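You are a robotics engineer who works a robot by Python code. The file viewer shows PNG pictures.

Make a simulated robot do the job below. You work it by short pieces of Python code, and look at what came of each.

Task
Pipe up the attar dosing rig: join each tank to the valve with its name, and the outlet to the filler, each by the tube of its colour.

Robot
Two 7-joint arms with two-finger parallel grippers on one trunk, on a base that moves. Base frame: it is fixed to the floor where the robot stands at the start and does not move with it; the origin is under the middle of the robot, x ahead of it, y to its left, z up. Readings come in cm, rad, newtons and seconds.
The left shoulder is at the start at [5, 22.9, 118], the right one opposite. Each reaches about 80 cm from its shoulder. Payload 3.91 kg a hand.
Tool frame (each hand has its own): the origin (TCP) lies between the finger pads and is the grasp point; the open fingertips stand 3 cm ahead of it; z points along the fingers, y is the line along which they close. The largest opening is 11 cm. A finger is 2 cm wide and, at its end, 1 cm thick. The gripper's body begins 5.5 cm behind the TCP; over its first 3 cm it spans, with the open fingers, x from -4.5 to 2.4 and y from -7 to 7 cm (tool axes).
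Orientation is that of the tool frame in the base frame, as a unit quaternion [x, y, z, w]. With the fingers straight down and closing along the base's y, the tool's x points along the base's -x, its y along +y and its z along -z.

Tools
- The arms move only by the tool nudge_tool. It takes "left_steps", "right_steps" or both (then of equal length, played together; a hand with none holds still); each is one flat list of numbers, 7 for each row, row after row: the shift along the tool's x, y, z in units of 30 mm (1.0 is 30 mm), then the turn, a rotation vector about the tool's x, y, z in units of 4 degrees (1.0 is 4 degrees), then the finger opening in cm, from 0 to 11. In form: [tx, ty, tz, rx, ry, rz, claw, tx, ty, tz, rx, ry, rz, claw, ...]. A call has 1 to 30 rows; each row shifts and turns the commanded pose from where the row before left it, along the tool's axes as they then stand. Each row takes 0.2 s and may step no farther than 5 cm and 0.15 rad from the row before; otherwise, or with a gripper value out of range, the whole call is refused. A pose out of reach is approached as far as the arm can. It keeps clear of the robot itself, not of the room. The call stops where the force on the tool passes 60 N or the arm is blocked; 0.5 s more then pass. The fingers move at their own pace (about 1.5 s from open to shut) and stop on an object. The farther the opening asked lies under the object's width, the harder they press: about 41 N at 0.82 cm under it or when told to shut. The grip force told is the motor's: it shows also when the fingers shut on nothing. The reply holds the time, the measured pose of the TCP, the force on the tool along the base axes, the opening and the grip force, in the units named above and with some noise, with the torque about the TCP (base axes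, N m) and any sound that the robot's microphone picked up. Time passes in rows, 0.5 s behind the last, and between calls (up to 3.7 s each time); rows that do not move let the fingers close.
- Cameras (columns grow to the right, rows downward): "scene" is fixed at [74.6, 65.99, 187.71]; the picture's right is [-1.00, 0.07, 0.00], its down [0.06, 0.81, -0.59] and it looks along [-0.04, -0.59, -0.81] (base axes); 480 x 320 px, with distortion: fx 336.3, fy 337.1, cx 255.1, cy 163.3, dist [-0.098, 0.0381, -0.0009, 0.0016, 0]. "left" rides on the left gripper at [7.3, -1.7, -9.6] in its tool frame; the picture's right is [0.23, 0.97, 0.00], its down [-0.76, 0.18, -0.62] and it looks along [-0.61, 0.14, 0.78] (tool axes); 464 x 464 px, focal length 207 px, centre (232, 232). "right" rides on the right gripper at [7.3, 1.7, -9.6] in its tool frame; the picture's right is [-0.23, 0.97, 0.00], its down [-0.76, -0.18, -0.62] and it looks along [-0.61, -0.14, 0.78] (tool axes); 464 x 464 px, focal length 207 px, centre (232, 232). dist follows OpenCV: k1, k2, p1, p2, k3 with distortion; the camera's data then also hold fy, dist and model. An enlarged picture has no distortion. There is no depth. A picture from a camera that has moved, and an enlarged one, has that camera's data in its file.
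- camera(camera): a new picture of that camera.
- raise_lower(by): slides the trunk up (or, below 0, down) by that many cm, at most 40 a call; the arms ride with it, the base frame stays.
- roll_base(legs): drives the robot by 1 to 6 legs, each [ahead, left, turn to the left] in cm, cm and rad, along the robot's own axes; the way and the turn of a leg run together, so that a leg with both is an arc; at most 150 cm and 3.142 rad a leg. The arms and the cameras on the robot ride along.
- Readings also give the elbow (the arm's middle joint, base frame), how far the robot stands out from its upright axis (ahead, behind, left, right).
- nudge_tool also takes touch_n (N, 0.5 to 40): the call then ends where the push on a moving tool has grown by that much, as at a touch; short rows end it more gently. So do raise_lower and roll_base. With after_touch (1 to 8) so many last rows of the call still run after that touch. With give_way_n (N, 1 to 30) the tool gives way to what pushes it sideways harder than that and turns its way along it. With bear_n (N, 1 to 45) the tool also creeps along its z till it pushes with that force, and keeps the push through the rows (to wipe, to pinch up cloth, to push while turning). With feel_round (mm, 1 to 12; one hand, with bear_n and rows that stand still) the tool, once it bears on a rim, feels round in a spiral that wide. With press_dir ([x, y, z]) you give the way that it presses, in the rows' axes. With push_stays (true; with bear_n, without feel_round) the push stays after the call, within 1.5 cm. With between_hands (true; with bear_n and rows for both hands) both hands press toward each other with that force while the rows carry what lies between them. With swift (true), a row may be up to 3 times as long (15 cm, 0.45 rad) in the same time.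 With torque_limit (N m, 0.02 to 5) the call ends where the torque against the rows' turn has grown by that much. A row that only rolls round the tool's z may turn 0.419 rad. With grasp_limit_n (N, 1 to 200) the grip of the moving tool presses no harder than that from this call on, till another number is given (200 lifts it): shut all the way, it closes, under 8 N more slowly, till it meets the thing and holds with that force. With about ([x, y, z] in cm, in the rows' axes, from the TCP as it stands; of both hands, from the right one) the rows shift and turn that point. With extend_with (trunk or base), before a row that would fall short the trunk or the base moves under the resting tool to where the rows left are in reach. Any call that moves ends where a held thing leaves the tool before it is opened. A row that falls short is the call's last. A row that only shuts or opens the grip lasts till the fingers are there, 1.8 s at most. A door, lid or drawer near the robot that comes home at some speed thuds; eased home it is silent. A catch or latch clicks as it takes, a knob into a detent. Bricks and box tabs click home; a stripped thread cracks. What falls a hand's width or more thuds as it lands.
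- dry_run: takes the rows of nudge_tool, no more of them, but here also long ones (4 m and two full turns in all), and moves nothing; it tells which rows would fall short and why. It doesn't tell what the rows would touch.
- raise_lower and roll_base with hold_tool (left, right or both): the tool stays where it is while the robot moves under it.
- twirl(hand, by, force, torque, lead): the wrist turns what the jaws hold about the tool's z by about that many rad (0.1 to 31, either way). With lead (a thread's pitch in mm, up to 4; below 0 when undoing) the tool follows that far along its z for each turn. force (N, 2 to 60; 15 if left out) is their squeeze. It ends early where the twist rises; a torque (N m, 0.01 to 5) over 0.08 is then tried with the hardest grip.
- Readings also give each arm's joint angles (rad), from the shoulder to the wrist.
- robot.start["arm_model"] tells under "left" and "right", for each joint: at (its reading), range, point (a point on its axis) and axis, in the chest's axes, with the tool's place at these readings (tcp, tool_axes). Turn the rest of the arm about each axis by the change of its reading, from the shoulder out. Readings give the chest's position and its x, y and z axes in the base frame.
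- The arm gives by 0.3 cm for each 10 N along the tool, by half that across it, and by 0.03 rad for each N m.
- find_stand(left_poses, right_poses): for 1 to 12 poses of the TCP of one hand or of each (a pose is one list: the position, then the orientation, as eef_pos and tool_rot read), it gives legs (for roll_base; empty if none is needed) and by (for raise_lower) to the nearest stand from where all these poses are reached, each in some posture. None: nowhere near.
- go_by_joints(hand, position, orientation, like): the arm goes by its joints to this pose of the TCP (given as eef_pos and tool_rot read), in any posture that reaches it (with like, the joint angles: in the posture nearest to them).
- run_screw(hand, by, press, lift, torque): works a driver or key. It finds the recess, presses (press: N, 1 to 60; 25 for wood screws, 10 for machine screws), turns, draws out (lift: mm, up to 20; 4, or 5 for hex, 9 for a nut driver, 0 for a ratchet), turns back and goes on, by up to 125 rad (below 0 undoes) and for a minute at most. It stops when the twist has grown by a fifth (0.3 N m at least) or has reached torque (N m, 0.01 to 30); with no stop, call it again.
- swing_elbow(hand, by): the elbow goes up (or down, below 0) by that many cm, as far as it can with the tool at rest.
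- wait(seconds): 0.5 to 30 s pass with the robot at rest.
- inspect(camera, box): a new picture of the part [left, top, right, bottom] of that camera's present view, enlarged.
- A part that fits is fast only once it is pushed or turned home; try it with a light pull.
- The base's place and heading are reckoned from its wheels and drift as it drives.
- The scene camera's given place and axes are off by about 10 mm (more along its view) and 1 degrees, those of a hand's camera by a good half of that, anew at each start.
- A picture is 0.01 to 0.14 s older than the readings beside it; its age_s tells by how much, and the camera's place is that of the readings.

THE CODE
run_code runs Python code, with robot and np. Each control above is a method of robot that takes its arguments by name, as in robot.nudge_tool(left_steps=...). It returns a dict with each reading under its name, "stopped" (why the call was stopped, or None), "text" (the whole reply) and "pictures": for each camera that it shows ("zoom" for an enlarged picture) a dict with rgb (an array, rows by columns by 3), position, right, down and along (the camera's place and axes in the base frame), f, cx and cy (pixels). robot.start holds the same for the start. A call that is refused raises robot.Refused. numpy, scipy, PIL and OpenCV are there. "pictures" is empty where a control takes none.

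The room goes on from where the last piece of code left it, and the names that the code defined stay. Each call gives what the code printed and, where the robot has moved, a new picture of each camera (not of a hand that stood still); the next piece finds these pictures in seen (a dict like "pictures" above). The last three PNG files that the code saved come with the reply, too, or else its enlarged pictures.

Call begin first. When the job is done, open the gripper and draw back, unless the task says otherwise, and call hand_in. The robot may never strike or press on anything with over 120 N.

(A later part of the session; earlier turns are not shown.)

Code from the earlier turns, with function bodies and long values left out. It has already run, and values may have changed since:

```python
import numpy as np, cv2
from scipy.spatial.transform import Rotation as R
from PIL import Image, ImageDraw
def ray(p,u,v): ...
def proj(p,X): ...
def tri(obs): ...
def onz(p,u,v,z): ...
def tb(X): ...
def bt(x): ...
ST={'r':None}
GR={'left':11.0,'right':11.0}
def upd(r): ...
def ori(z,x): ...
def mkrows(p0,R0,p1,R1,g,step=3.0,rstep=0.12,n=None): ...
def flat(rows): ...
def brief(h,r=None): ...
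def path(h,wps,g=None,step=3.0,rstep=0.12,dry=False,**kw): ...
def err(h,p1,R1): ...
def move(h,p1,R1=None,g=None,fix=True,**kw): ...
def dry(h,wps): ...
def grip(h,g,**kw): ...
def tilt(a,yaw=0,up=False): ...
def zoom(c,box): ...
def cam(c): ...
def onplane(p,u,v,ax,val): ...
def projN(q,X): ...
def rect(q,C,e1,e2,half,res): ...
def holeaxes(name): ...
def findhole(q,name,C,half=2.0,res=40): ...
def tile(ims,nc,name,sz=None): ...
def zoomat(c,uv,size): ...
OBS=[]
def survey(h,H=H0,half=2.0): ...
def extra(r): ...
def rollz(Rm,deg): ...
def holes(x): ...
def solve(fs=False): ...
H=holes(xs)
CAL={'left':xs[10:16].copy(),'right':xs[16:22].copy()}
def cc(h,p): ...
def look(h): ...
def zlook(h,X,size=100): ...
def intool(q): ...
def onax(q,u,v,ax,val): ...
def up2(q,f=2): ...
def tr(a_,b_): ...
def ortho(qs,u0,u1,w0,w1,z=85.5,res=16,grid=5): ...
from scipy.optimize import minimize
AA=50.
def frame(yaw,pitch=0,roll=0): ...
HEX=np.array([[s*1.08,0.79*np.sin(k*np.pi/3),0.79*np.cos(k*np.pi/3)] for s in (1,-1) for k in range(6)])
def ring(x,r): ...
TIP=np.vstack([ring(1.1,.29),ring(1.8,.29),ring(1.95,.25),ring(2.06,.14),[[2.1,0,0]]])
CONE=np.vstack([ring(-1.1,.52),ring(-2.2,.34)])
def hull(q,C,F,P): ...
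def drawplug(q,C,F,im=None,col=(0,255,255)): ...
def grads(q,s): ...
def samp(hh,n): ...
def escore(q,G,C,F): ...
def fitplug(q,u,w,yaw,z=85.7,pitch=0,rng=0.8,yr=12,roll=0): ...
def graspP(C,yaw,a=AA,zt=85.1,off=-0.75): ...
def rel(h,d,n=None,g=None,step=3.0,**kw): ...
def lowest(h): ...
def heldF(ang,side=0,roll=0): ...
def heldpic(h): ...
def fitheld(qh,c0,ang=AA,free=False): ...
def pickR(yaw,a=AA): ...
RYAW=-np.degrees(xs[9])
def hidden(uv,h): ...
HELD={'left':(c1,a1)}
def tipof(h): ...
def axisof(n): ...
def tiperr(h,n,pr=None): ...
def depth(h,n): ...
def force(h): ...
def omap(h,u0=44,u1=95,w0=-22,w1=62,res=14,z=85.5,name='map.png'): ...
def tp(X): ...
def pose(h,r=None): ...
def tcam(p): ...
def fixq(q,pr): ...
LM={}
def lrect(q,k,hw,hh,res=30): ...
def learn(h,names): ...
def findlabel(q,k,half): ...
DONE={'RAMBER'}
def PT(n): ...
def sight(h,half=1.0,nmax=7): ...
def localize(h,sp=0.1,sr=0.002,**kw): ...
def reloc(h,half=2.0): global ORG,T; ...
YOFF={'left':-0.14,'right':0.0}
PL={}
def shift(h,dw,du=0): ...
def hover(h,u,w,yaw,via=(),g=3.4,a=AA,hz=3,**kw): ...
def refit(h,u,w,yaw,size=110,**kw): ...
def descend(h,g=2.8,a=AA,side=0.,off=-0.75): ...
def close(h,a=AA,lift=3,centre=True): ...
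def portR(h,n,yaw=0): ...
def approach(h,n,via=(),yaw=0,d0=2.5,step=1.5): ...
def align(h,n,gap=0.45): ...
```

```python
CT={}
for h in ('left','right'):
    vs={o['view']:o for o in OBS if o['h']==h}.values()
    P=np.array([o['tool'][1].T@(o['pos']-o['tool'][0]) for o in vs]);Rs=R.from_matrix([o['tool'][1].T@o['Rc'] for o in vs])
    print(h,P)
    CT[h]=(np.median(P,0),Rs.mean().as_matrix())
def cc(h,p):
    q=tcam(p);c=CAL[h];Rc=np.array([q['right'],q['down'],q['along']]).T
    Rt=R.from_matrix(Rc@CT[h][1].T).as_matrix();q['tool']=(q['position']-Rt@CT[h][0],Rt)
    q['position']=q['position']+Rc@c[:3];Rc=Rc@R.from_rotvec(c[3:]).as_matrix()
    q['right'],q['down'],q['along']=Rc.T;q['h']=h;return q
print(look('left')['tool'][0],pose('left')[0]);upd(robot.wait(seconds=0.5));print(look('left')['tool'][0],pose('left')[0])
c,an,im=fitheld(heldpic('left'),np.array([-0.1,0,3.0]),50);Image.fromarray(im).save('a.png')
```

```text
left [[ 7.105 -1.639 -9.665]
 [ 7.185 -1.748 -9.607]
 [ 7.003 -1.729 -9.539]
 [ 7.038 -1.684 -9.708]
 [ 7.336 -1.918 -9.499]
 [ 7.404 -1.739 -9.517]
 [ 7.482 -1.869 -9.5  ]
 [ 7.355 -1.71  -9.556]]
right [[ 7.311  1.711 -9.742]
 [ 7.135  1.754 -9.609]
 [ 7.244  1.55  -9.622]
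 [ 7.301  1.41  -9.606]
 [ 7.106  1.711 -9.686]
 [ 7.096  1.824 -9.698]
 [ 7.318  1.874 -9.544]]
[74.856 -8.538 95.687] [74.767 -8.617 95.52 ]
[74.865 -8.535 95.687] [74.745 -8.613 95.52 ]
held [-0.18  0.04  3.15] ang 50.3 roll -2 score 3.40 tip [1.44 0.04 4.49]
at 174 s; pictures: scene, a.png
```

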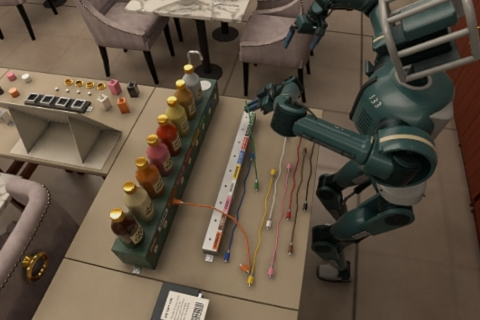

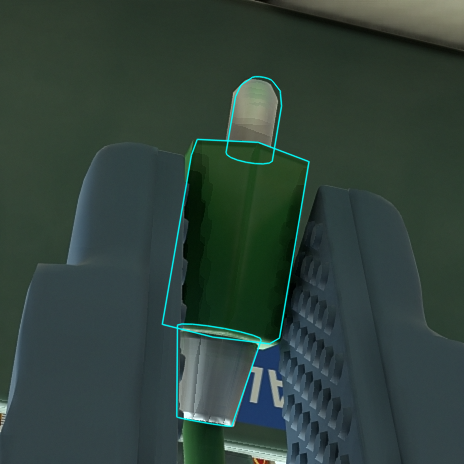

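```python
for h,y in (('left',-1.7),('right',1.7)): CT[h]=(np.array([7.3,y,-9.6]),CT[h][1])
NOFF={'left':2.36,'right':2.36}
def fitheld(qh,c0,ang=AA,n=None):
    a=np.radians(ang);A=np.array([np.sin(a),0,np.cos(a)]);N=np.array([-np.cos(a),0,np.sin(a)])
    if n is None: n=c0@N
    best=None;mk=lambda x:x[0]*A+n*N+np.array([0,x[1],0])
    for y0 in (-.2,0,.2):
      for s0 in (-.2,0,.2):
        x=np.array([c0@A+s0,y0,0])
        for s_ in (5,2):
            G=grads(qh,s_)
            f=lambda x:-escore(qh,G,mk(x),heldF(ang,0,x[2]*100))+(x[2]*100/10)**2*.1
            s=minimize(f,x,method='Nelder-Mead',options=dict(initial_simplex=np.vstack([x,x+np.eye(3)*.08]),xatol=.004,fatol=.002));x=s.x
        if best is None or s.fun<best.fun: best=s
    x=best.x;F=heldF(ang,0,x[2]*100);c=mk(x)
    print('held',c.round(2),'s %.2f n %.2f score %.2f'%(x[0],n,-best.fun))
    return c,ang,drawplug(qh,c,F)
c,an,im=fitheld(heldpic('left'),np.array([-0.1,0,3.0]),50.3,2.36);HELD['left']=(c,an)
def cdepth(h,n):
    p,Rm=look(h)['tool'];return (p+Rm@tipof(h)-H[n])@axisof(n)+PL.get(h+'dofs',0)
def push(h,n,fmax=16,gap=0.45):
    D=axisof(n);e=PL[h+'e'];PL[h+'dofs']=0;PL[h+'dofs']=e@D-cdepth(h,n)
    lat=e-D*(e@D);upd(robot.wait(seconds=.5));F0=force(h)
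    rel(h,-lat,n=1);rel(h,D*(-(e@D)-0.05),n=2);snap=False;log=[]
    for i in range(18):
        r=rel(h,0.15*D,n=1);F=force(h)-F0;d=cdepth(h,n);snap|='snap' in r['text']
        log.append('%.2f/%.0f/%.0f'%(d,-F@D,np.linalg.norm(F-D*(F@D))))
        if -F@D>fmax or (-F@D>7 and d<0.15) or np.linalg.norm(F)>25: break
    print('push',' '.join(log),'snap',snap,'F',F.round(1));PL[h+'F0']=F0
    return snap
def finish(h,n,g=3.2,back=4):
    D=axisof(n);F0=PL[h+'F0'];F=force(h)-F0;d0=cdepth(h,n)
    rel(h,-D*max(0,(-F@D)/28),n=3);log=[]
    for i in range(9):
        rel(h,-0.1*D,n=1);F=force(h)-F0;d=cdepth(h,n);log.append('%.2f/%.0f'%(d,F@D))
        if F@D>3.5 or d<d0-0.35: break
    print('pull',' '.join(log))
    if not(F@D>3.5 and d>d0-0.25): print('NOT HELD');return False
    rel(h,D*(F@D)/28,n=1);grip(h,g)
    p,Rm=pose(h);rel(h,-back*Rm[:,2]+[0,0,1],step=1.0);DONE.add(n)
    q=zlook(h,H[n]-D,90)
    F=frame(RYAW) if n[0]=='R' else frame(0,-90)
    tile([drawplug(q,H[n]-1.1*D,F),q['rgb']],2,'a.png');return True
PL['lefte']=tiperr('left','VSANDAL')
q=align('left','VSANDAL');tile([im,q['rgb']],2,'b.png')
sn=push('left','VSANDAL')
if sn: finish('left','VSANDAL')
```

```text
held [-0.08  0.07  3.  ] s 1.86 n 2.36 score 3.31
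loc LVSAN VSAND LVOUT VOUTL VSAFF LRFIL RFILL [ 0.05 -0.09 -0.05] [-0.     0.    -0.002] maxres 0.5
tip-hole [ 0.17 -0.    2.56] along -2.56 axis [ 0.011 -0.003 -1.   ]
loc LVSAN VSAND LVOUT VOUTL VSAFF LRFIL RFILL [-0.04 -0.03 -0.03] [-0.001 -0.001 -0.001] maxres 0.3
tip-hole [-0.01  0.01  0.46] along -0.46 axis [ 0.01  -0.003 -1.   ]
  >> heard: snap
push 0.16/-1/1 0.18/-1/0 0.30/4/2 0.37/5/2 0.41/7/3 0.47/6/2 0.47/6/3 0.60/10/3 0.63/10/3 0.68/11/4 1.00/9/5 1.08/11/4 1.07/13/3 1.10/17/3 snap True F [ 1.   2.7 16.9]
pull 1.17/-4 1.17/-3 1.17/-0 1.18/1 1.19/4
at 188 s; pictures: scene, left, b.png, a.png
```

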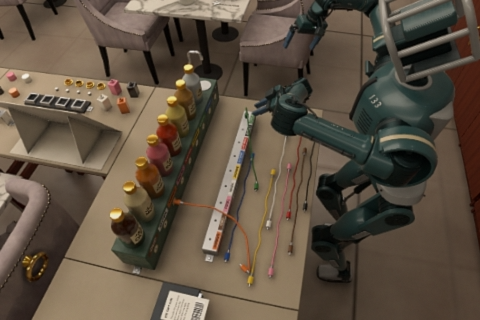

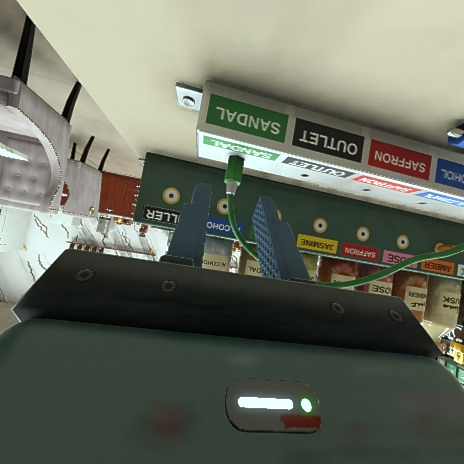

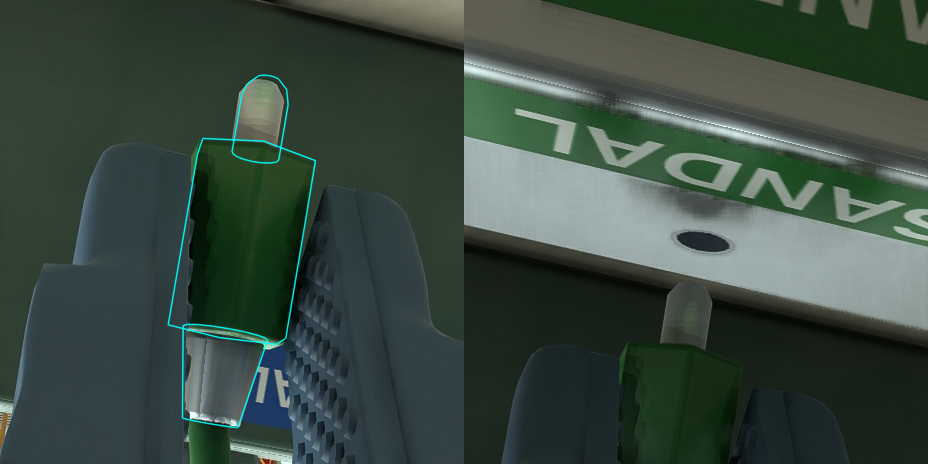

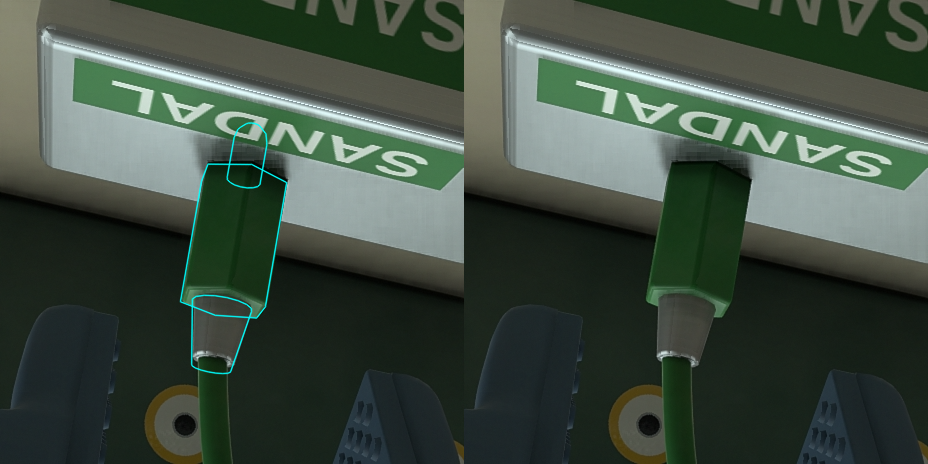

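```python
YOFF['left']=-0.01
def retreat(h,d=7):
    p,Rm=pose(h);rel(h,-d*Rm[:,2],step=1.5)
retreat('left')
path('left',[([62,2,112],tilt(25)),([68,22,116],tilt(-10))],g=11);brief('left')
omap('left')
```

```text
left p [ 67.67  21.74 115.91] z [-0.174 -0.004 -0.985] x [-0.985 -0.001  0.174] F [ 0.4 -0.3  0.1] w 10.97 g 0.0 q [ 2.    0.67 -1.64  1.59 -1.09  1.86 -2.17] el [ 52.  44. 128.] stop None
at 193 s; pictures: scene, left, map.png
```

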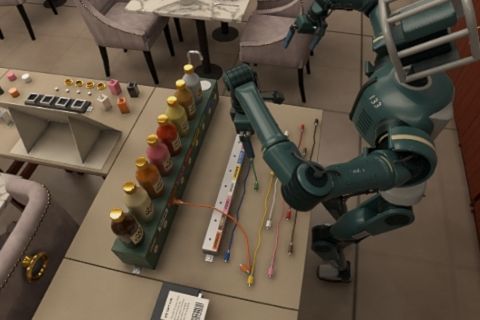

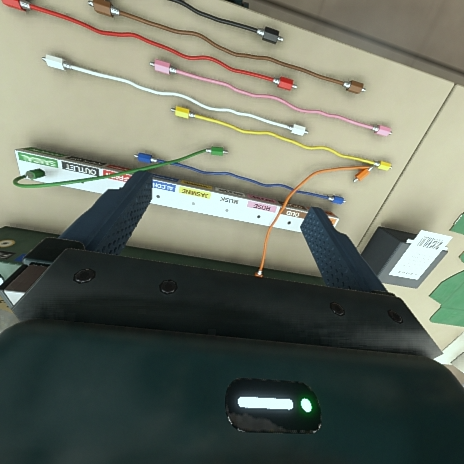

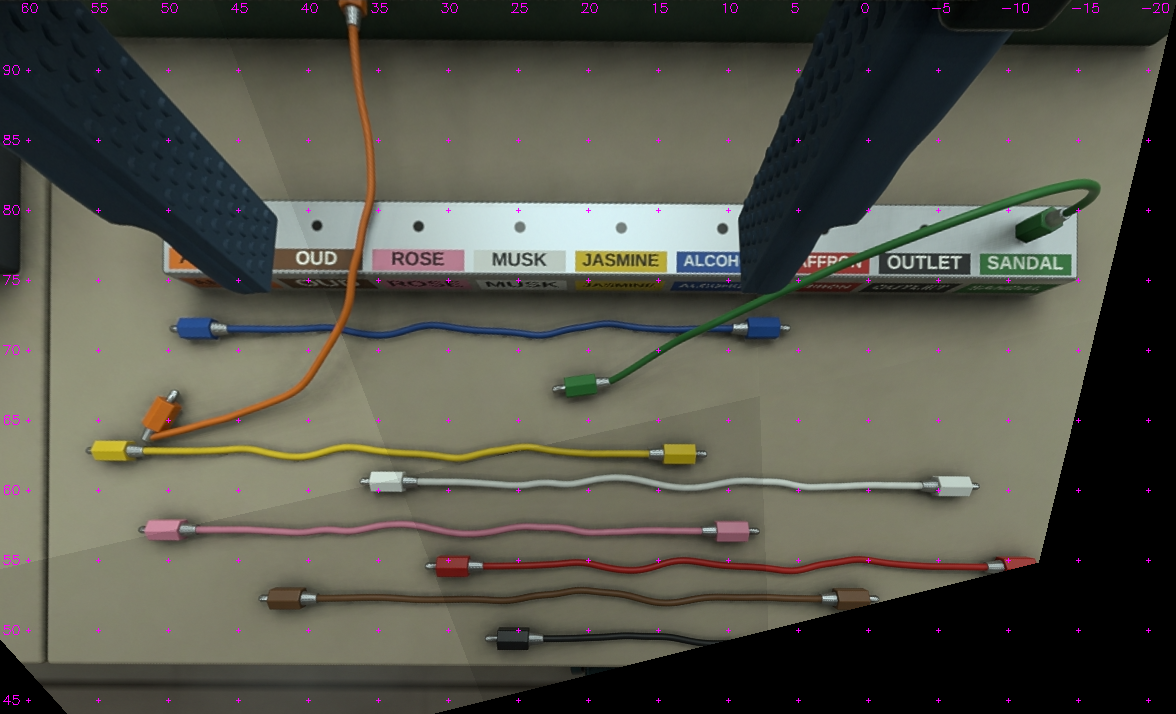

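```python
move('left',[66,40,104],tilt(0,10),fix=False)
a=zlook('left',[65,50,86],90)
b=robot.inspect(camera='scene',box=[215,240,275,295])
```

```text
at 195 s; pictures: scene, left, 691_zoom.png, 692_zoom.png
```

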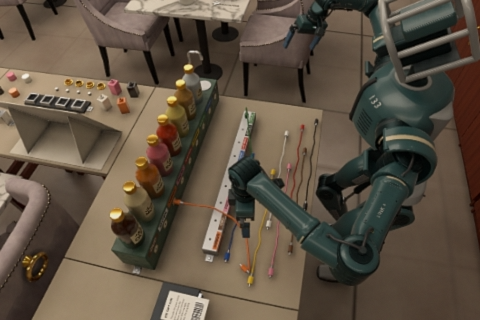

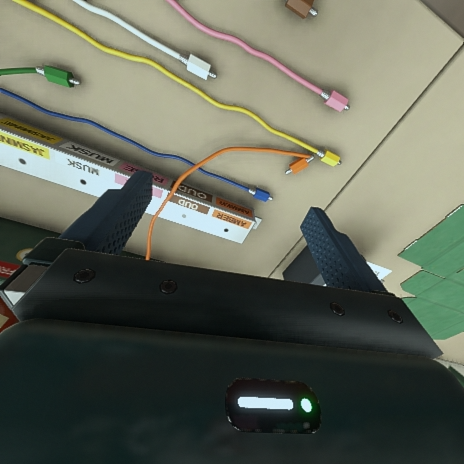

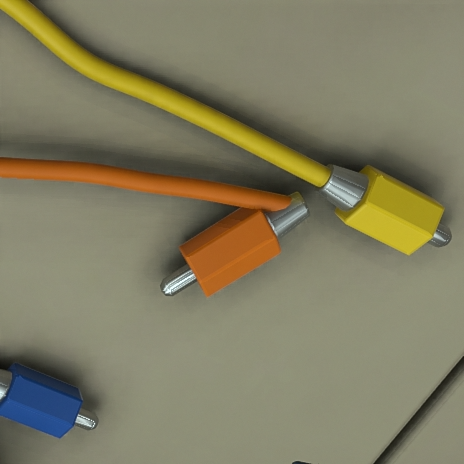

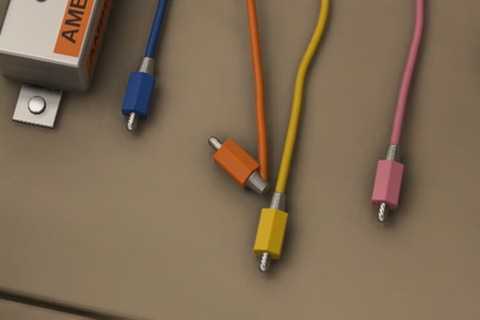

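```python
move('left',[60,46,114],rollz(tilt(20),-45),fix=False)
hover('right',67.4,20.5,95,via=[([62,-5,112],rollz(tilt(10),90)),([66,12,106],pickR(95,70))])
```

```text
right p [67.86 17.29 92.53] z [-0.057  0.64  -0.766] x [-0.07   0.763  0.642] F [-0.3 -0.6  0. ] w 3.4 g 0.2 q [ 1.19  0.18 -1.41  1.46 -1.64  0.98 -0.51] el [ 58. -23. 107.] stop None
plug [67.2  20.48 85.7 ] yaw 97.4 roll -1 score 3.77
at 201 s; pictures: scene, right, left, a.png
```

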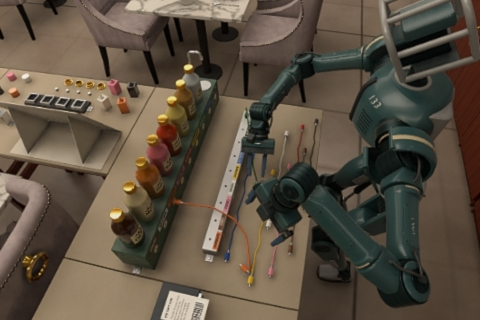

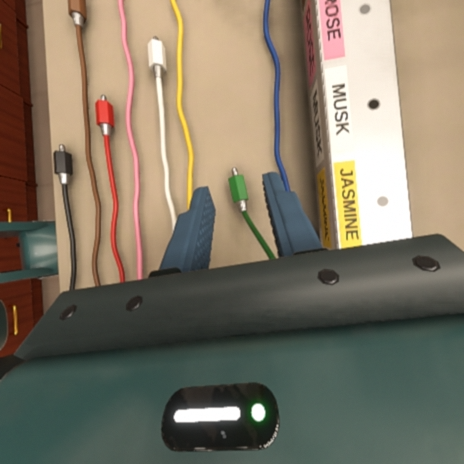

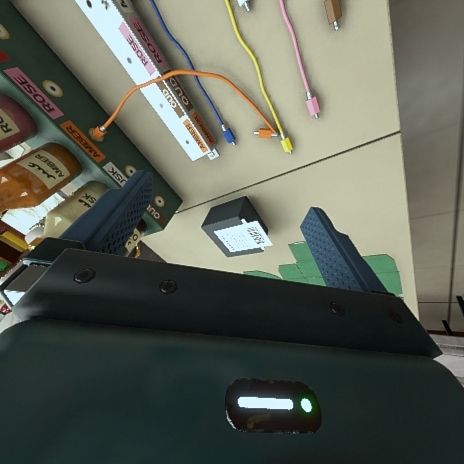

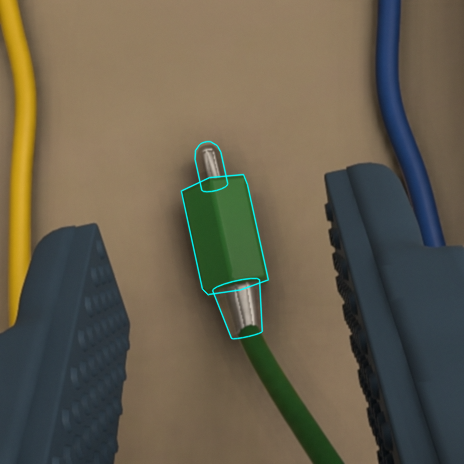

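```python
print(ST['r']['pictures'].keys())
def cpose(h): return look(h)['tool']
def cmove(h,p1,R1,g=None,step=1.5):
    "short move, reckoned from the camera-derived pose"
    p,Rm=cpose(h);g=GR[h] if g is None else g;GR[h]=g
    r=upd(robot.nudge_tool(**{h+'_steps':flat(mkrows(p,Rm,p1,R1,g,step,0.08))}));extra(r);return r
def descend(h,g=2.8,a=AA,side=0.,off=-0.75):
    C,yaw=PL[h];p,Rm=graspP(C,yaw,a,off=off);p=p-Rm[:,1]*(YOFF[h]+side)
    cmove(h,p+[0,0,2.2],Rm,g=g)
    q=zlook(h,C,110);C,yaw,roll,im0=fitplug(q,C[0],C[1],yaw,rng=.48,yr=12)
    p,Rm=graspP(C,yaw,a,off=off);p=p-Rm[:,1]*(YOFF[h]+side)
    cmove(h,p+[0,0,1.8],Rm)
    r=rel(h,[0,0,-2.5],n=18,touch_n=3)
    q=zlook(h,C,100);p,Rm=q['tool'];low=p+3.05*Rm[:,2]-Rm[:,0];print('lowest',low.round(2),'F',force(h).round(1))
    C,yaw,roll,im=fitplug(q,C[0],C[1],yaw,rng=.32,yr=6);PL[h]=(C,yaw)
    ct=Rm.T@(C-p);ax=Rm.T@frame(yaw)[:,0];print('in tool',ct.round(2),ax.round(3),'s %.2f'%(ct@heldF(a)[:,0]))
    tile([im0,im],2,'a.png');PL[h+'ct']=ct;PL[h+'im']=im;PL[h+'a']=np.degrees(np.arctan2(ax[0],ax[2]))
    return low[2]<85.2 and abs(ax[1])<0.15 and abs(ct[1]-YOFF[h]-side)<0.4 and abs(ct@heldF(a)[:,0]-1.95)<0.3
def fitheld(qh,c0,ang=AA,n=None,y=None):
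    a=np.radians(ang);A=np.array([np.sin(a),0,np.cos(a)]);N=np.array([-np.cos(a),0,np.sin(a)])
    if n is None: n=c0@N
    best=None;mk=lambda x:x[0]*A+n*N+np.array([0,x[1] if y is None else y,0])
    for y0 in ((-.2,0,.2) if y is None else (0,)):
      for s0 in (-.3,-.1,.1,.3):
        x=np.array([c0@A+s0,y0,0])
        for s_ in (5,2):
            G=grads(qh,s_)
            f=lambda x:-escore(qh,G,mk(x),heldF(ang,0,x[2]*100))+(x[2]*100/5)**2*.1
            s=minimize(f,x,method='Nelder-Mead',options=dict(initial_simplex=np.vstack([x,x+np.eye(3)*.08]),xatol=.004,fatol=.002));x=s.x
        if best is None or s.fun<best.fun: best=s
    x=best.x;F=heldF(ang,0,x[2]*100);c=mk(x)
    print('held',c.round(2),'s %.2f n %.2f ang %.1f score %.2f'%(x[0],n,ang,-best.fun))
    return c,ang,drawplug(qh,c,F)
YFIX={'left':-0.01,'right':None}
def close(h,lift=3,centre=True,n=None):
    ct=PL[h+'ct'];p,Rm=pose(h);a=PL[h+'a']
    rel(h,(Rm[:,1]*(ct[1]-YOFF[h]) if centre else 0)+np.array([0,0,0.05]))
    grip(h,0);rel(h,[0,0,lift],step=1);brief(h)
    c,an,im=fitheld(heldpic(h),ct,a,n or NOFF[h],YFIX[h]);HELD[h]=(c,an);tile([PL[h+'im'],im],2,'a.png')
if descend('right'): close('right')
```

```text
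dict_keys([])
plug [67.32 20.6  85.7 ] yaw 97.6 roll -1 score 3.79
  >> stopped in row 16 (right hand): the force on the tool changed by as much as was asked; the commanded pose now lies on the row's line, as far along as the tool got
lowest [67.16 19.83 85.  ] F [ 0.2 -0.3 -0.1]
plug [67.17 20.55 85.7 ] yaw 97.6 roll -1 score 3.90
in tool [-0.01  0.1   2.97] [ 0.767 -0.001  0.641] s 1.91
right p [67.56 18.64 90.99] z [-0.085  0.638 -0.766] x [-0.104  0.759  0.643] F [-0.9  0.9  0.1] w 1.43 g 40.8 q [ 1.16  0.13 -1.42  1.4  -1.62  0.98 -0.58] el [ 58. -21. 106.] stop None
held [-0.07  0.03  3.02] s 1.89 n 2.36 ang 50.1 score 3.93
at 209 s; pictures: scene, right, a.png
```

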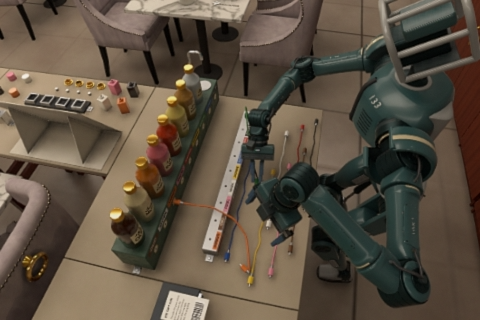

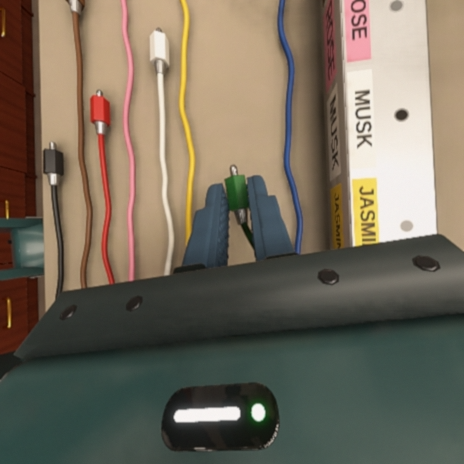

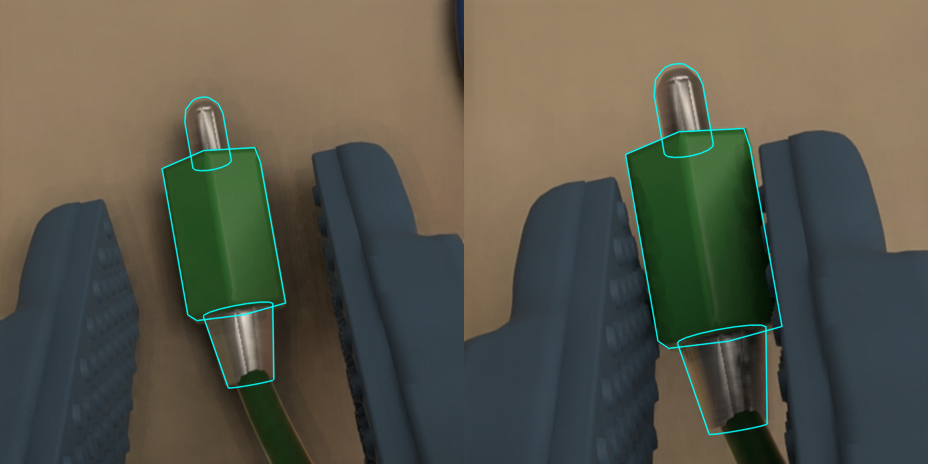

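```python
YFIX['right']=0.04;YOFF['right']=0.04
def approach(h,n,via=(),yaw=0,d0=2.5,step=1.5):
    Rm=portR(h,n,yaw);D=axisof(n);t=Rm@tipof(h)
    wp=list(via)+[(H[n]-d0*D-t+[0,0,3],Rm),(H[n]-d0*D-t,Rm)]
    d=dry(h,wp+[(H[n]+1.5*D-t,Rm)])
    if 'every row is in' not in d: print(d);return False
    r=path(h,wp,step=step,rstep=0.08);brief(h)
    if r['stopped']: return False
    old=HELD[h];c,an,im=fitheld(heldpic(h),*old,y=YFIX[h])
    if np.linalg.norm(c-old[0])>0.2: print('PLUG MOVED?')
    e=tiperr(h,n)
    q=zlook(h,H[n]-D*1.5,130);tile([im,q['rgb']],2,'a.png');PL[h+'e']=e
    return True
ok=approach('right','RSANDAL',via=[([69,16,100],pickR(90)),([80,10,102],pickR(35))])
```

```text
right p [85.61  1.03 93.42] z [ 0.642 -0.002 -0.767] x [ 0.767 -0.001  0.642] F [ 0.1  0.3 -0.9] w 1.43 g 41.6 q [ 1.26  0.25 -1.44  1.36 -2.52  1.26  1.2 ] el [ 58. -25. 109.] stop None
held [-0.06  0.04  3.02] s 1.89 n 2.36 ang 50.1 score 3.27
loc LRSAN RSAND LRJAS RALCO RJASM RSAFF [ 0.24  0.   -0.01] [-0.001 -0.    -0.001] maxres 0.6
tip-hole [-2.27 -0.   -0.13] along -2.27 axis [ 1.    -0.002  0.001]
at 217 s; pictures: scene, right, a.png
```

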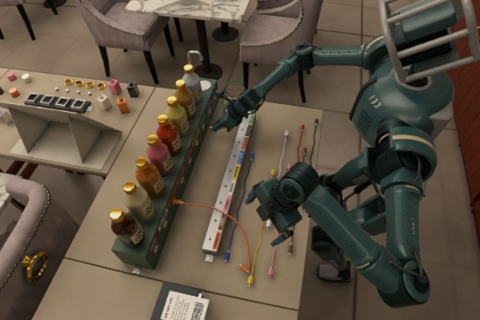

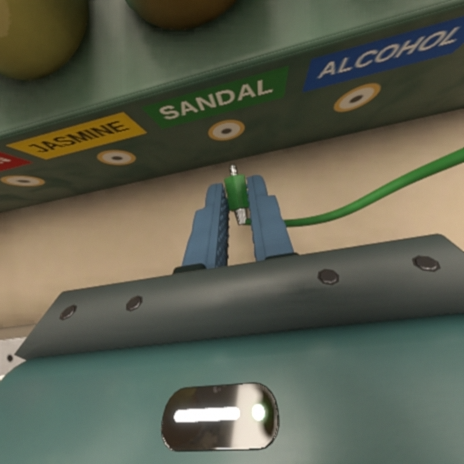

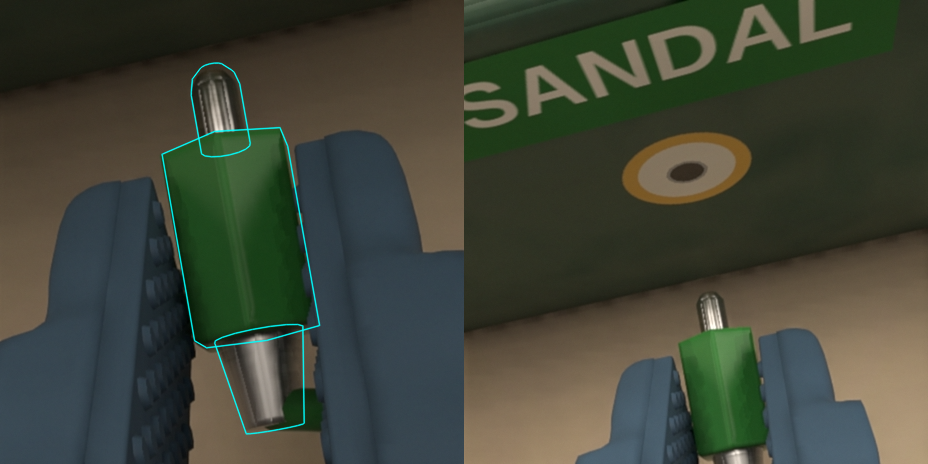

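```python
def insert(h,n,**kw):
    q=align(h,n)
    if push(h,n): return finish(h,n,**kw)
    Image.fromarray(np.hstack([q['rgb'],zlook(h,H[n],78)['rgb']])).save('a.png');return False
if insert('right','RSANDAL'):
    retreat('right',6)
    path('right',[([74,2,114],pickR(0,60)),([62,-8,116],rollz(tilt(20),90))]);brief('right')
    b=robot.inspect(camera='scene',box=[170,70,290,190])
    Image.fromarray(b['pictures']['zoom']['rgb']).save('b.png')
```

```text
loc LRSAN RSAND LRJAS RALCO RJASM [ 0.24  0.04 -0.1 ] [-0.001 -0.    -0.001] maxres 0.8
tip-hole [-0.54 -0.02  0.08] along -0.54 axis [ 1.    -0.001  0.001]
  >> heard: snap
push 0.08/2/2 0.28/3/2 0.49/4/4 0.46/4/3 0.57/7/3 0.46/9/2 0.65/12/4 0.95/9/3 1.08/9/3 1.09/13/3 1.11/16/5 1.10/18/5 snap True F [-18.4  -3.8  -2.3]
pull 1.06/-1 1.20/0 1.02/4
right p [ 62.05  -7.78 116.17] z [ 0.337  0.001 -0.941] x [0.003 1.    0.002] F [-0.   0.4 -0.3] w 3.24 g 0.1 q [ 1.93  0.68 -1.37  2.12 -1.45  1.74 -0.11] el [ 53. -37. 127.] stop None
at 242 s; pictures: scene, right, a.png, b.png
```

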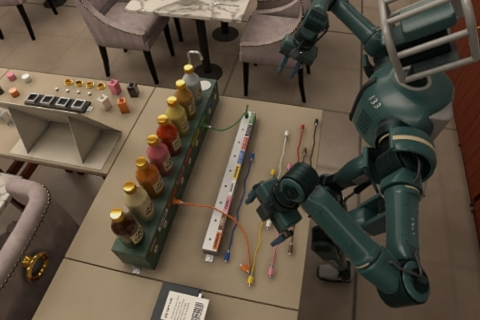

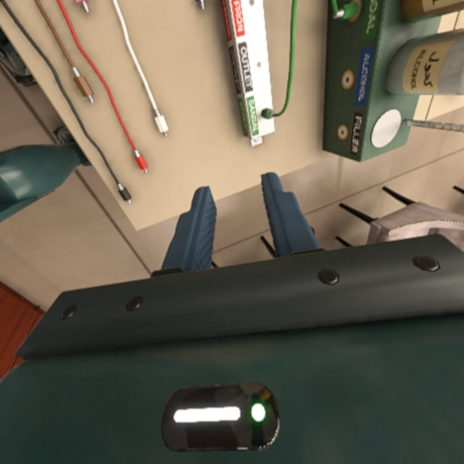

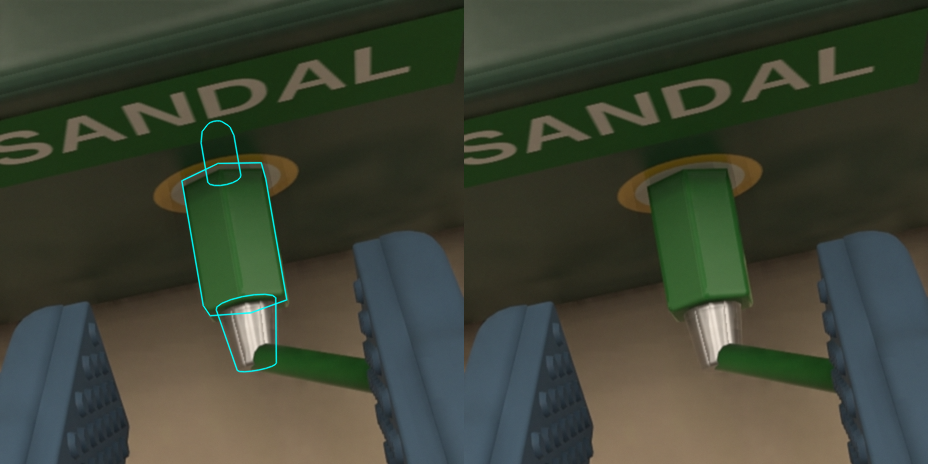

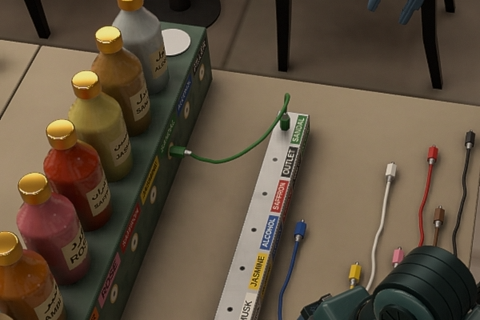

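```python
move('right',[60,-20,114],rollz(tilt(20),90),fix=False)
path('left',[([66,46,104],tilt(0,45)),([68.3,46.6,94],tilt(0,90))],g=0);brief('left')
q=refit('left',65.5,50.5,-36,size=140)
Image.fromarray(ortho([look('left'),q],58,76,40,58,85.7,40,2)).save('b.png')
```

```text
left p [68.15 46.57 93.99] z [ 0.002 -0.001 -1.   ] x [ 0.002 -1.     0.001] F [-0.6 -0.3  0. ] w 0.0 g 27.9 q [ 1.58  1.26 -1.75  1.65 -1.58  1.4  -1.19] el [ 40.  56. 118.] stop None
plug [64.71 49.48 85.7 ] yaw -49.9 roll -15 score 2.99
at 246 s; pictures: scene, right, left, a.png, b.png
```

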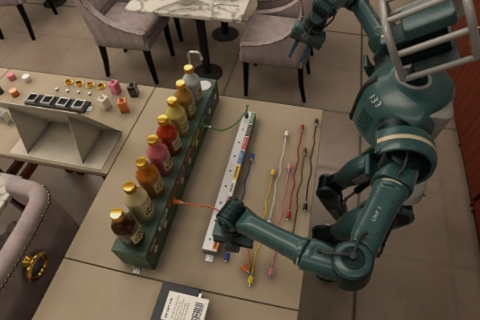

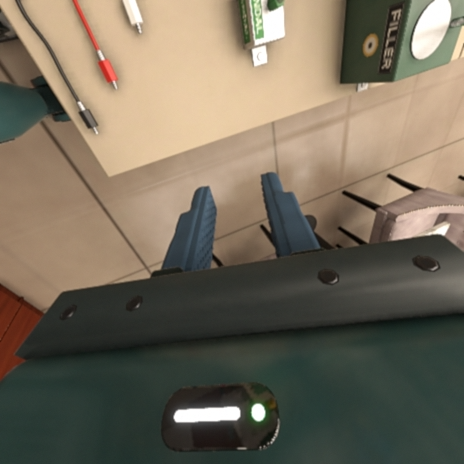

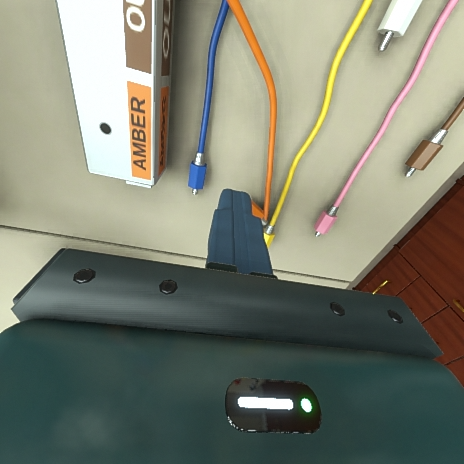

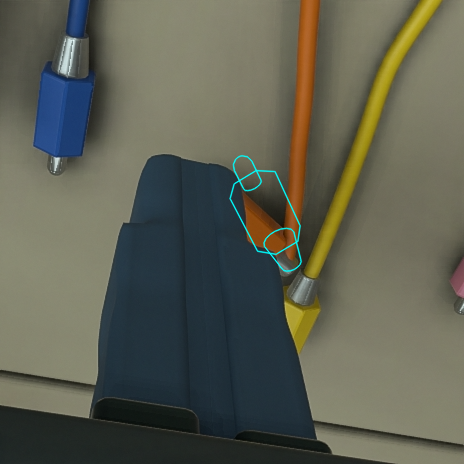

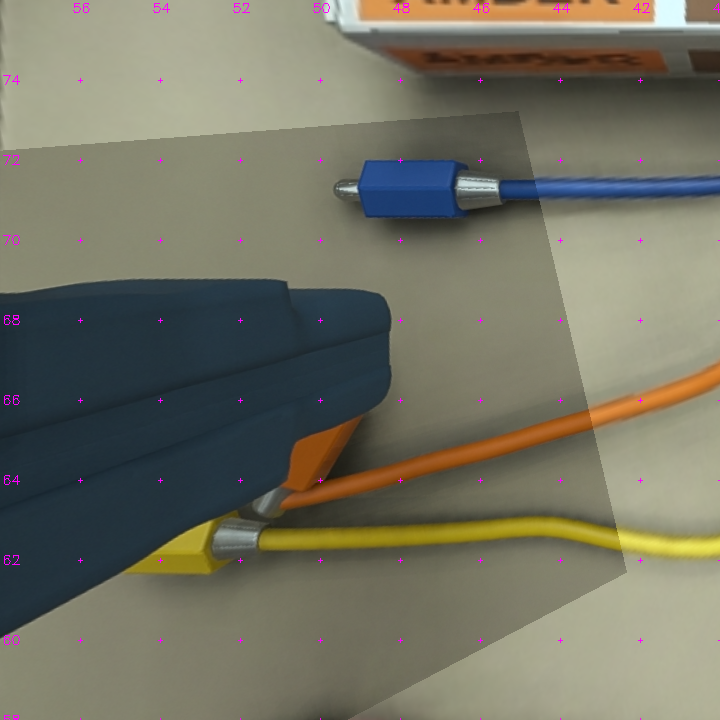

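```python
C,yaw,roll,im=fitplug(a,65.3,50.3,-36);Image.fromarray(im).save('b.png')
A=frame(yaw)[:,0];print('tip',C+2.1*A,'pivot',C-2.2*A)
piv=C-2.2*A
uu=piv[0]+4.05
cmove('left',[uu,47.0,90.5],tilt(0,90))
cmove('left',[uu,47.0,88.3],tilt(0,90));brief('left')
r=rel('left',[0,piv[1]+0.3-1.3-47.0,0],step=0.4,touch_n=5);brief('left')
rel('left',[0,-0.6,0]);rel('left',[0,0,6])
path('left',[([63,50,98],pickR(0,60))],g=3.4);brief('left')
q=zlook('left',[65.5,51.3,85.7],140)
Image.fromarray(ortho([look('left'),q],58,76,40,58,85.7,40,2)).save('a.png')
```

```text
plug [65.4 50.2 85.7] yaw -30.7 roll 4 score 4.97
tip [67.206 49.126 85.7  ] pivot [63.51  51.324 85.7  ]
left p [67.61 46.89 88.34] z [ 0.001  0.002 -1.   ] x [-0.    -1.    -0.002] F [-0.9  0.4 -0.4] w 0.0 g 28.7 q [ 1.46  1.25 -1.78  1.62 -1.62  1.26 -1.19] el [ 41.  55. 117.] stop None
left p [67.51 50.12 88.52] z [ 0.003  0.    -1.   ] x [-0. -1. -0.] F [ 0.2  0.6 -0.6] w 0.0 g 28.0 q [ 1.45  1.28 -1.77  1.54 -1.6   1.26 -1.3 ] el [ 40.  56. 117.] stop None
left p [63.09 50.12 97.91] z [ 0.501  0.001 -0.866] x [ 0.865 -0.007  0.501] F [-0.1  0.3 -0.2] w 3.41 g 0.1 q [ 1.5   1.77 -1.64  2.08 -1.82  0.95  0.38] el [ 25.  58. 118.] stop None
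at 255 s; pictures: scene, left, b.png, a.png
```

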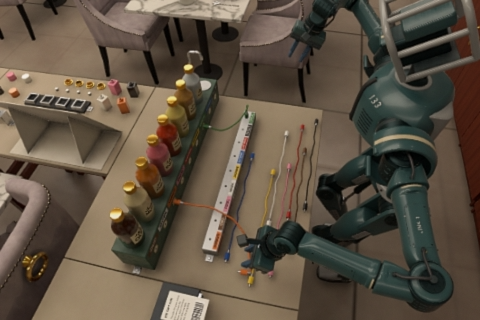

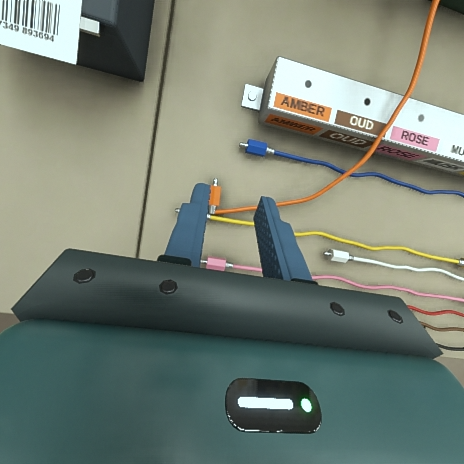

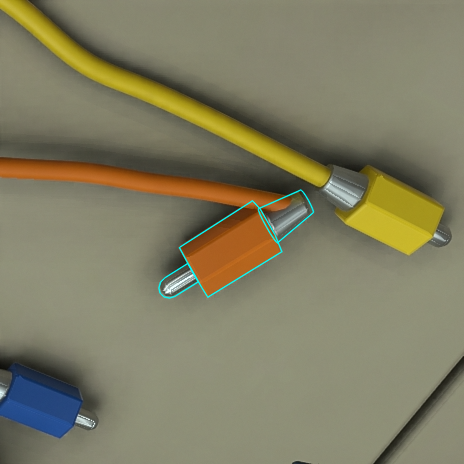

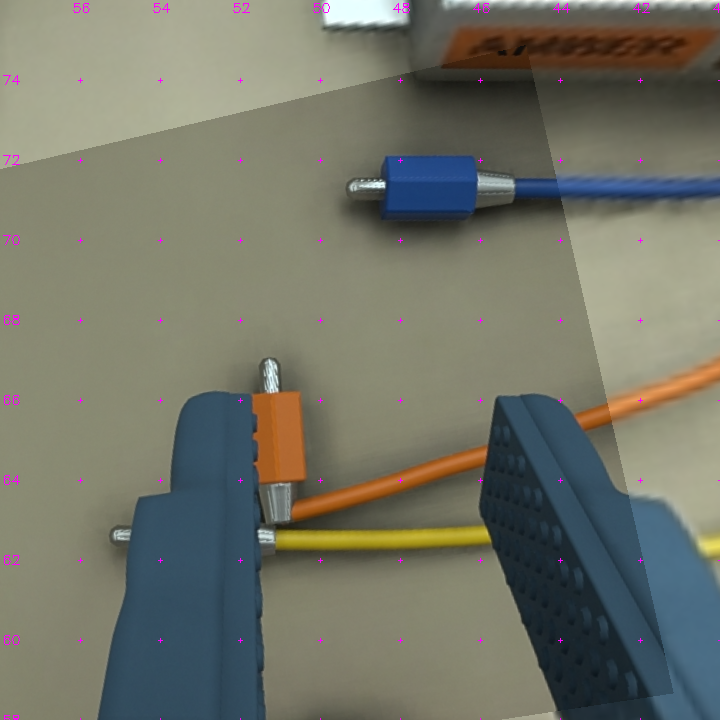

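```python
hover('left',65.1,51.1,4)
if descend('left',g=2.5,off=-0.68): close('left')
```

```text
left p [61.77 50.87 92.4 ] z [ 0.64   0.048 -0.767] x [0.765 0.051 0.642] F [-0.9 -0.6 -1.2] w 3.41 g 0.0 q [ 1.48  1.83 -1.89  2.13 -2.23  0.6   0.7 ] el [ 23.  57. 118.] stop None
plug [65.22 51.34 85.7 ] yaw 3.7 roll 1 score 4.84
plug [65.24 51.29 85.7 ] yaw 3.7 roll 2 score 4.85
  >> stopped in row 17 (left hand): the force on the tool changed by as much as was asked; the commanded pose now lies on the row's line, as far along as the tool got
lowest [64.49 51.2  84.99] F [-0.6 -0.1  0.3]
plug [65.17 51.31 85.7 ] yaw 4.2 roll 3 score 4.83
in tool [-0.02 -0.07  2.95] [ 0.767 -0.01   0.642] s 1.88
left p [63.25 51.01 91.02] z [ 0.641  0.041 -0.766] x [0.765 0.05  0.642] F [ 0.2 -0.5 -0.2] w 1.44 g 40.7 q [ 1.45  1.76 -1.9   2.06 -2.26  0.56  0.73] el [ 25.  58. 118.] stop None
held [-0.11 -0.01  2.99] s 1.84 n 2.36 ang 50.1 score 2.79
at 264 s; pictures: scene, left, a.png
```

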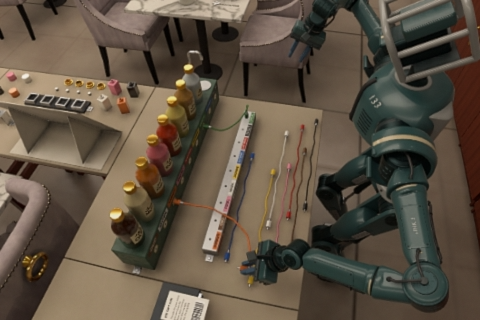

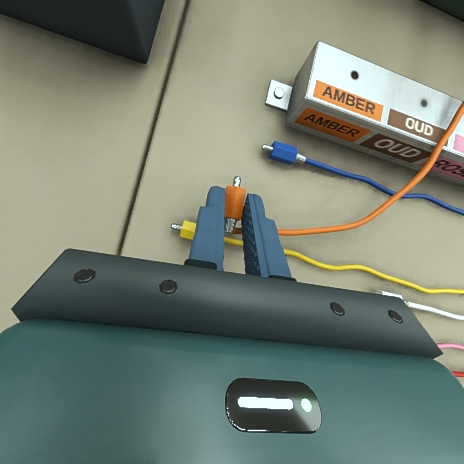

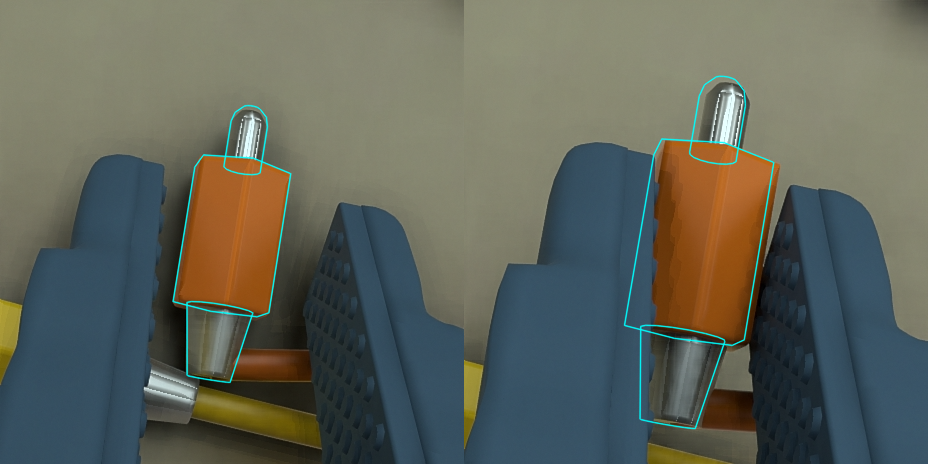

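```python
def escoreH(q,G,C,F):
    ax=projN(q,C+F[:,0])-projN(q,C);ax/=np.linalg.norm(ax);tot=0
    for P,n,wt in ((HEX,120,.7),(TIP,40,.6),(CONE,30,.15)):
        p,nn=samp(hull(q,C,F,P),n)
        if P is HEX: k=np.abs(nn@ax)>0.55
        elif P is TIP: k=(p-projN(q,C+1.3*F[:,0]))@ax>0
        else: k=np.ones(n,bool)
        p=p[k].astype(np.float32)[None];nn=nn[k]
        gx=cv2.remap(G[0],p[...,0],p[...,1],cv2.INTER_LINEAR)[0];gy=cv2.remap(G[1],p[...,0],p[...,1],cv2.INTER_LINEAR)[0]
        tot+=wt*np.sqrt(np.linalg.norm(gx*nn[:,:1]+gy*nn[:,1:],axis=1)).mean()
    return tot
def fitheld(qh,c0,ang=AA,n=None,y=None):
    a=np.radians(ang);A=np.array([np.sin(a),0,np.cos(a)]);N=np.array([-np.cos(a),0,np.sin(a)])
    if n is None: n=c0@N
    best=None;mk=lambda x:x[0]*A+n*N+np.array([0,x[1],0]);Gs=[grads(qh,4),grads(qh,2)]
    for y0 in (-.1,.1):
      for s0 in (-.3,-.1,.1,.3):
        x=np.array([c0@A+s0,y0])
        for G in Gs:
            f=lambda x:-escoreH(qh,G,mk(x),heldF(ang))+((x[1]-.02)/.15)**2*.1
            s=minimize(f,x,method='Nelder-Mead',options=dict(initial_simplex=np.vstack([x,x+np.eye(2)*.08]),xatol=.004,fatol=.002));x=s.x
        if best is None or s.fun<best.fun: best=s
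    x=best.x;F=heldF(ang);c=mk(x)
    print('held',c.round(2),'s %.2f n %.2f ang %.1f score %.2f'%(x[0],n,ang,-best.fun))
    return c,ang,drawplug(qh,c,F)
c,an,im=fitheld(heldpic('left'),*HELD['left']);HELD['left']=(c,an)
wp=[([64,46,102],pickR(0)),([66,44,104],rollz(tilt(40),-90)),([70,44,103],tilt(50))]
print(dry('left',wp))
path('left',wp,step=1.5,rstep=0.1);brief('left')
b=robot.inspect(camera='scene',box=[160,170,290,290]);tile([im,b['pictures']['zoom']['rgb']],2,'a.png')
```

```text
held [-0.11  0.06  2.98] s 1.83 n 2.36 ang 50.1 score 4.12
every row is in reach
left p [ 70.    44.06 102.99] z [ 0.769  0.    -0.639] x [-0.639  0.004 -0.769] F [ 0.   0.7 -0.3] w 1.44 g 41.1 q [ 1.3   1.64 -1.4   2.18 -2.22  0.78 -2.32] el [ 29.  58. 118.] stop None
at 273 s; pictures: scene, left, a.png
```

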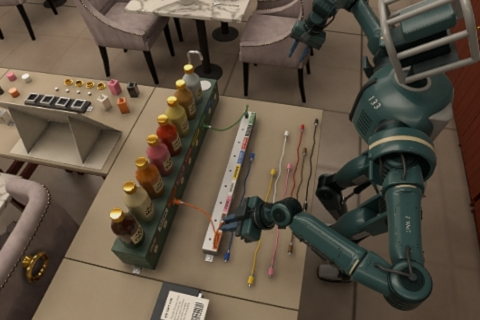

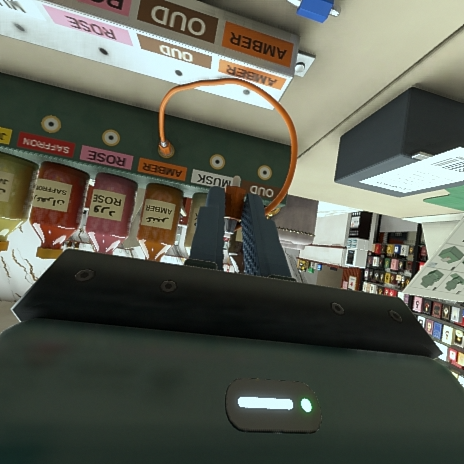

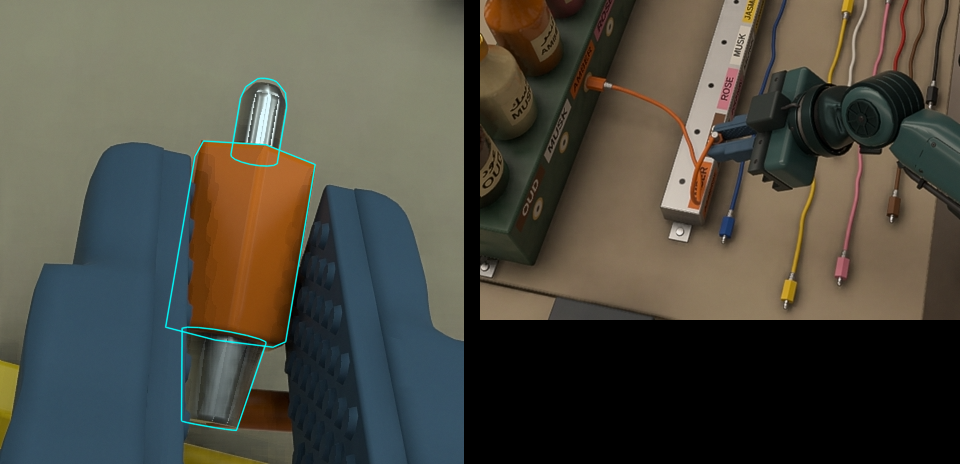

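```python
wp=[([74,52,105],tilt(50)),([79,58,104],tilt(50,10)),([80,54,100],tilt(50,5)),([76,45,99],tilt(50))]
d=dry('left',wp);print(d)
path('left',wp[:2],step=1.2);brief('left')
b1=robot.inspect(camera='scene',box=[130,170,280,300])['pictures']['zoom']['rgb']
path('left',wp[2:],step=1.0);brief('left')
b2=robot.inspect(camera='scene',box=[130,170,280,300])['pictures']['zoom']['rgb'];tile([b1,b2],2,'a.png')
```

```text
every row is in reach
left p [ 78.95  57.86 104.14] z [ 0.749  0.129 -0.65 ] x [-0.64  -0.112 -0.76 ] F [-0.3 -0.8  0.7] w 1.44 g 41.2 q [ 1.3   1.44 -1.31  1.57 -1.94  0.75 -2.7 ] el [ 35.  57. 116.] stop None
left p [76.06 45.17 98.86] z [ 0.77   0.006 -0.638] x [-0.638 -0.003 -0.77 ] F [-0.2  0.5  0.3] w 1.44 g 41.0 q [ 1.15  1.44 -1.34  1.94 -2.29  0.7  -2.32] el [ 34.  57. 115.] stop None
at 280 s; pictures: scene, left, a.png
```

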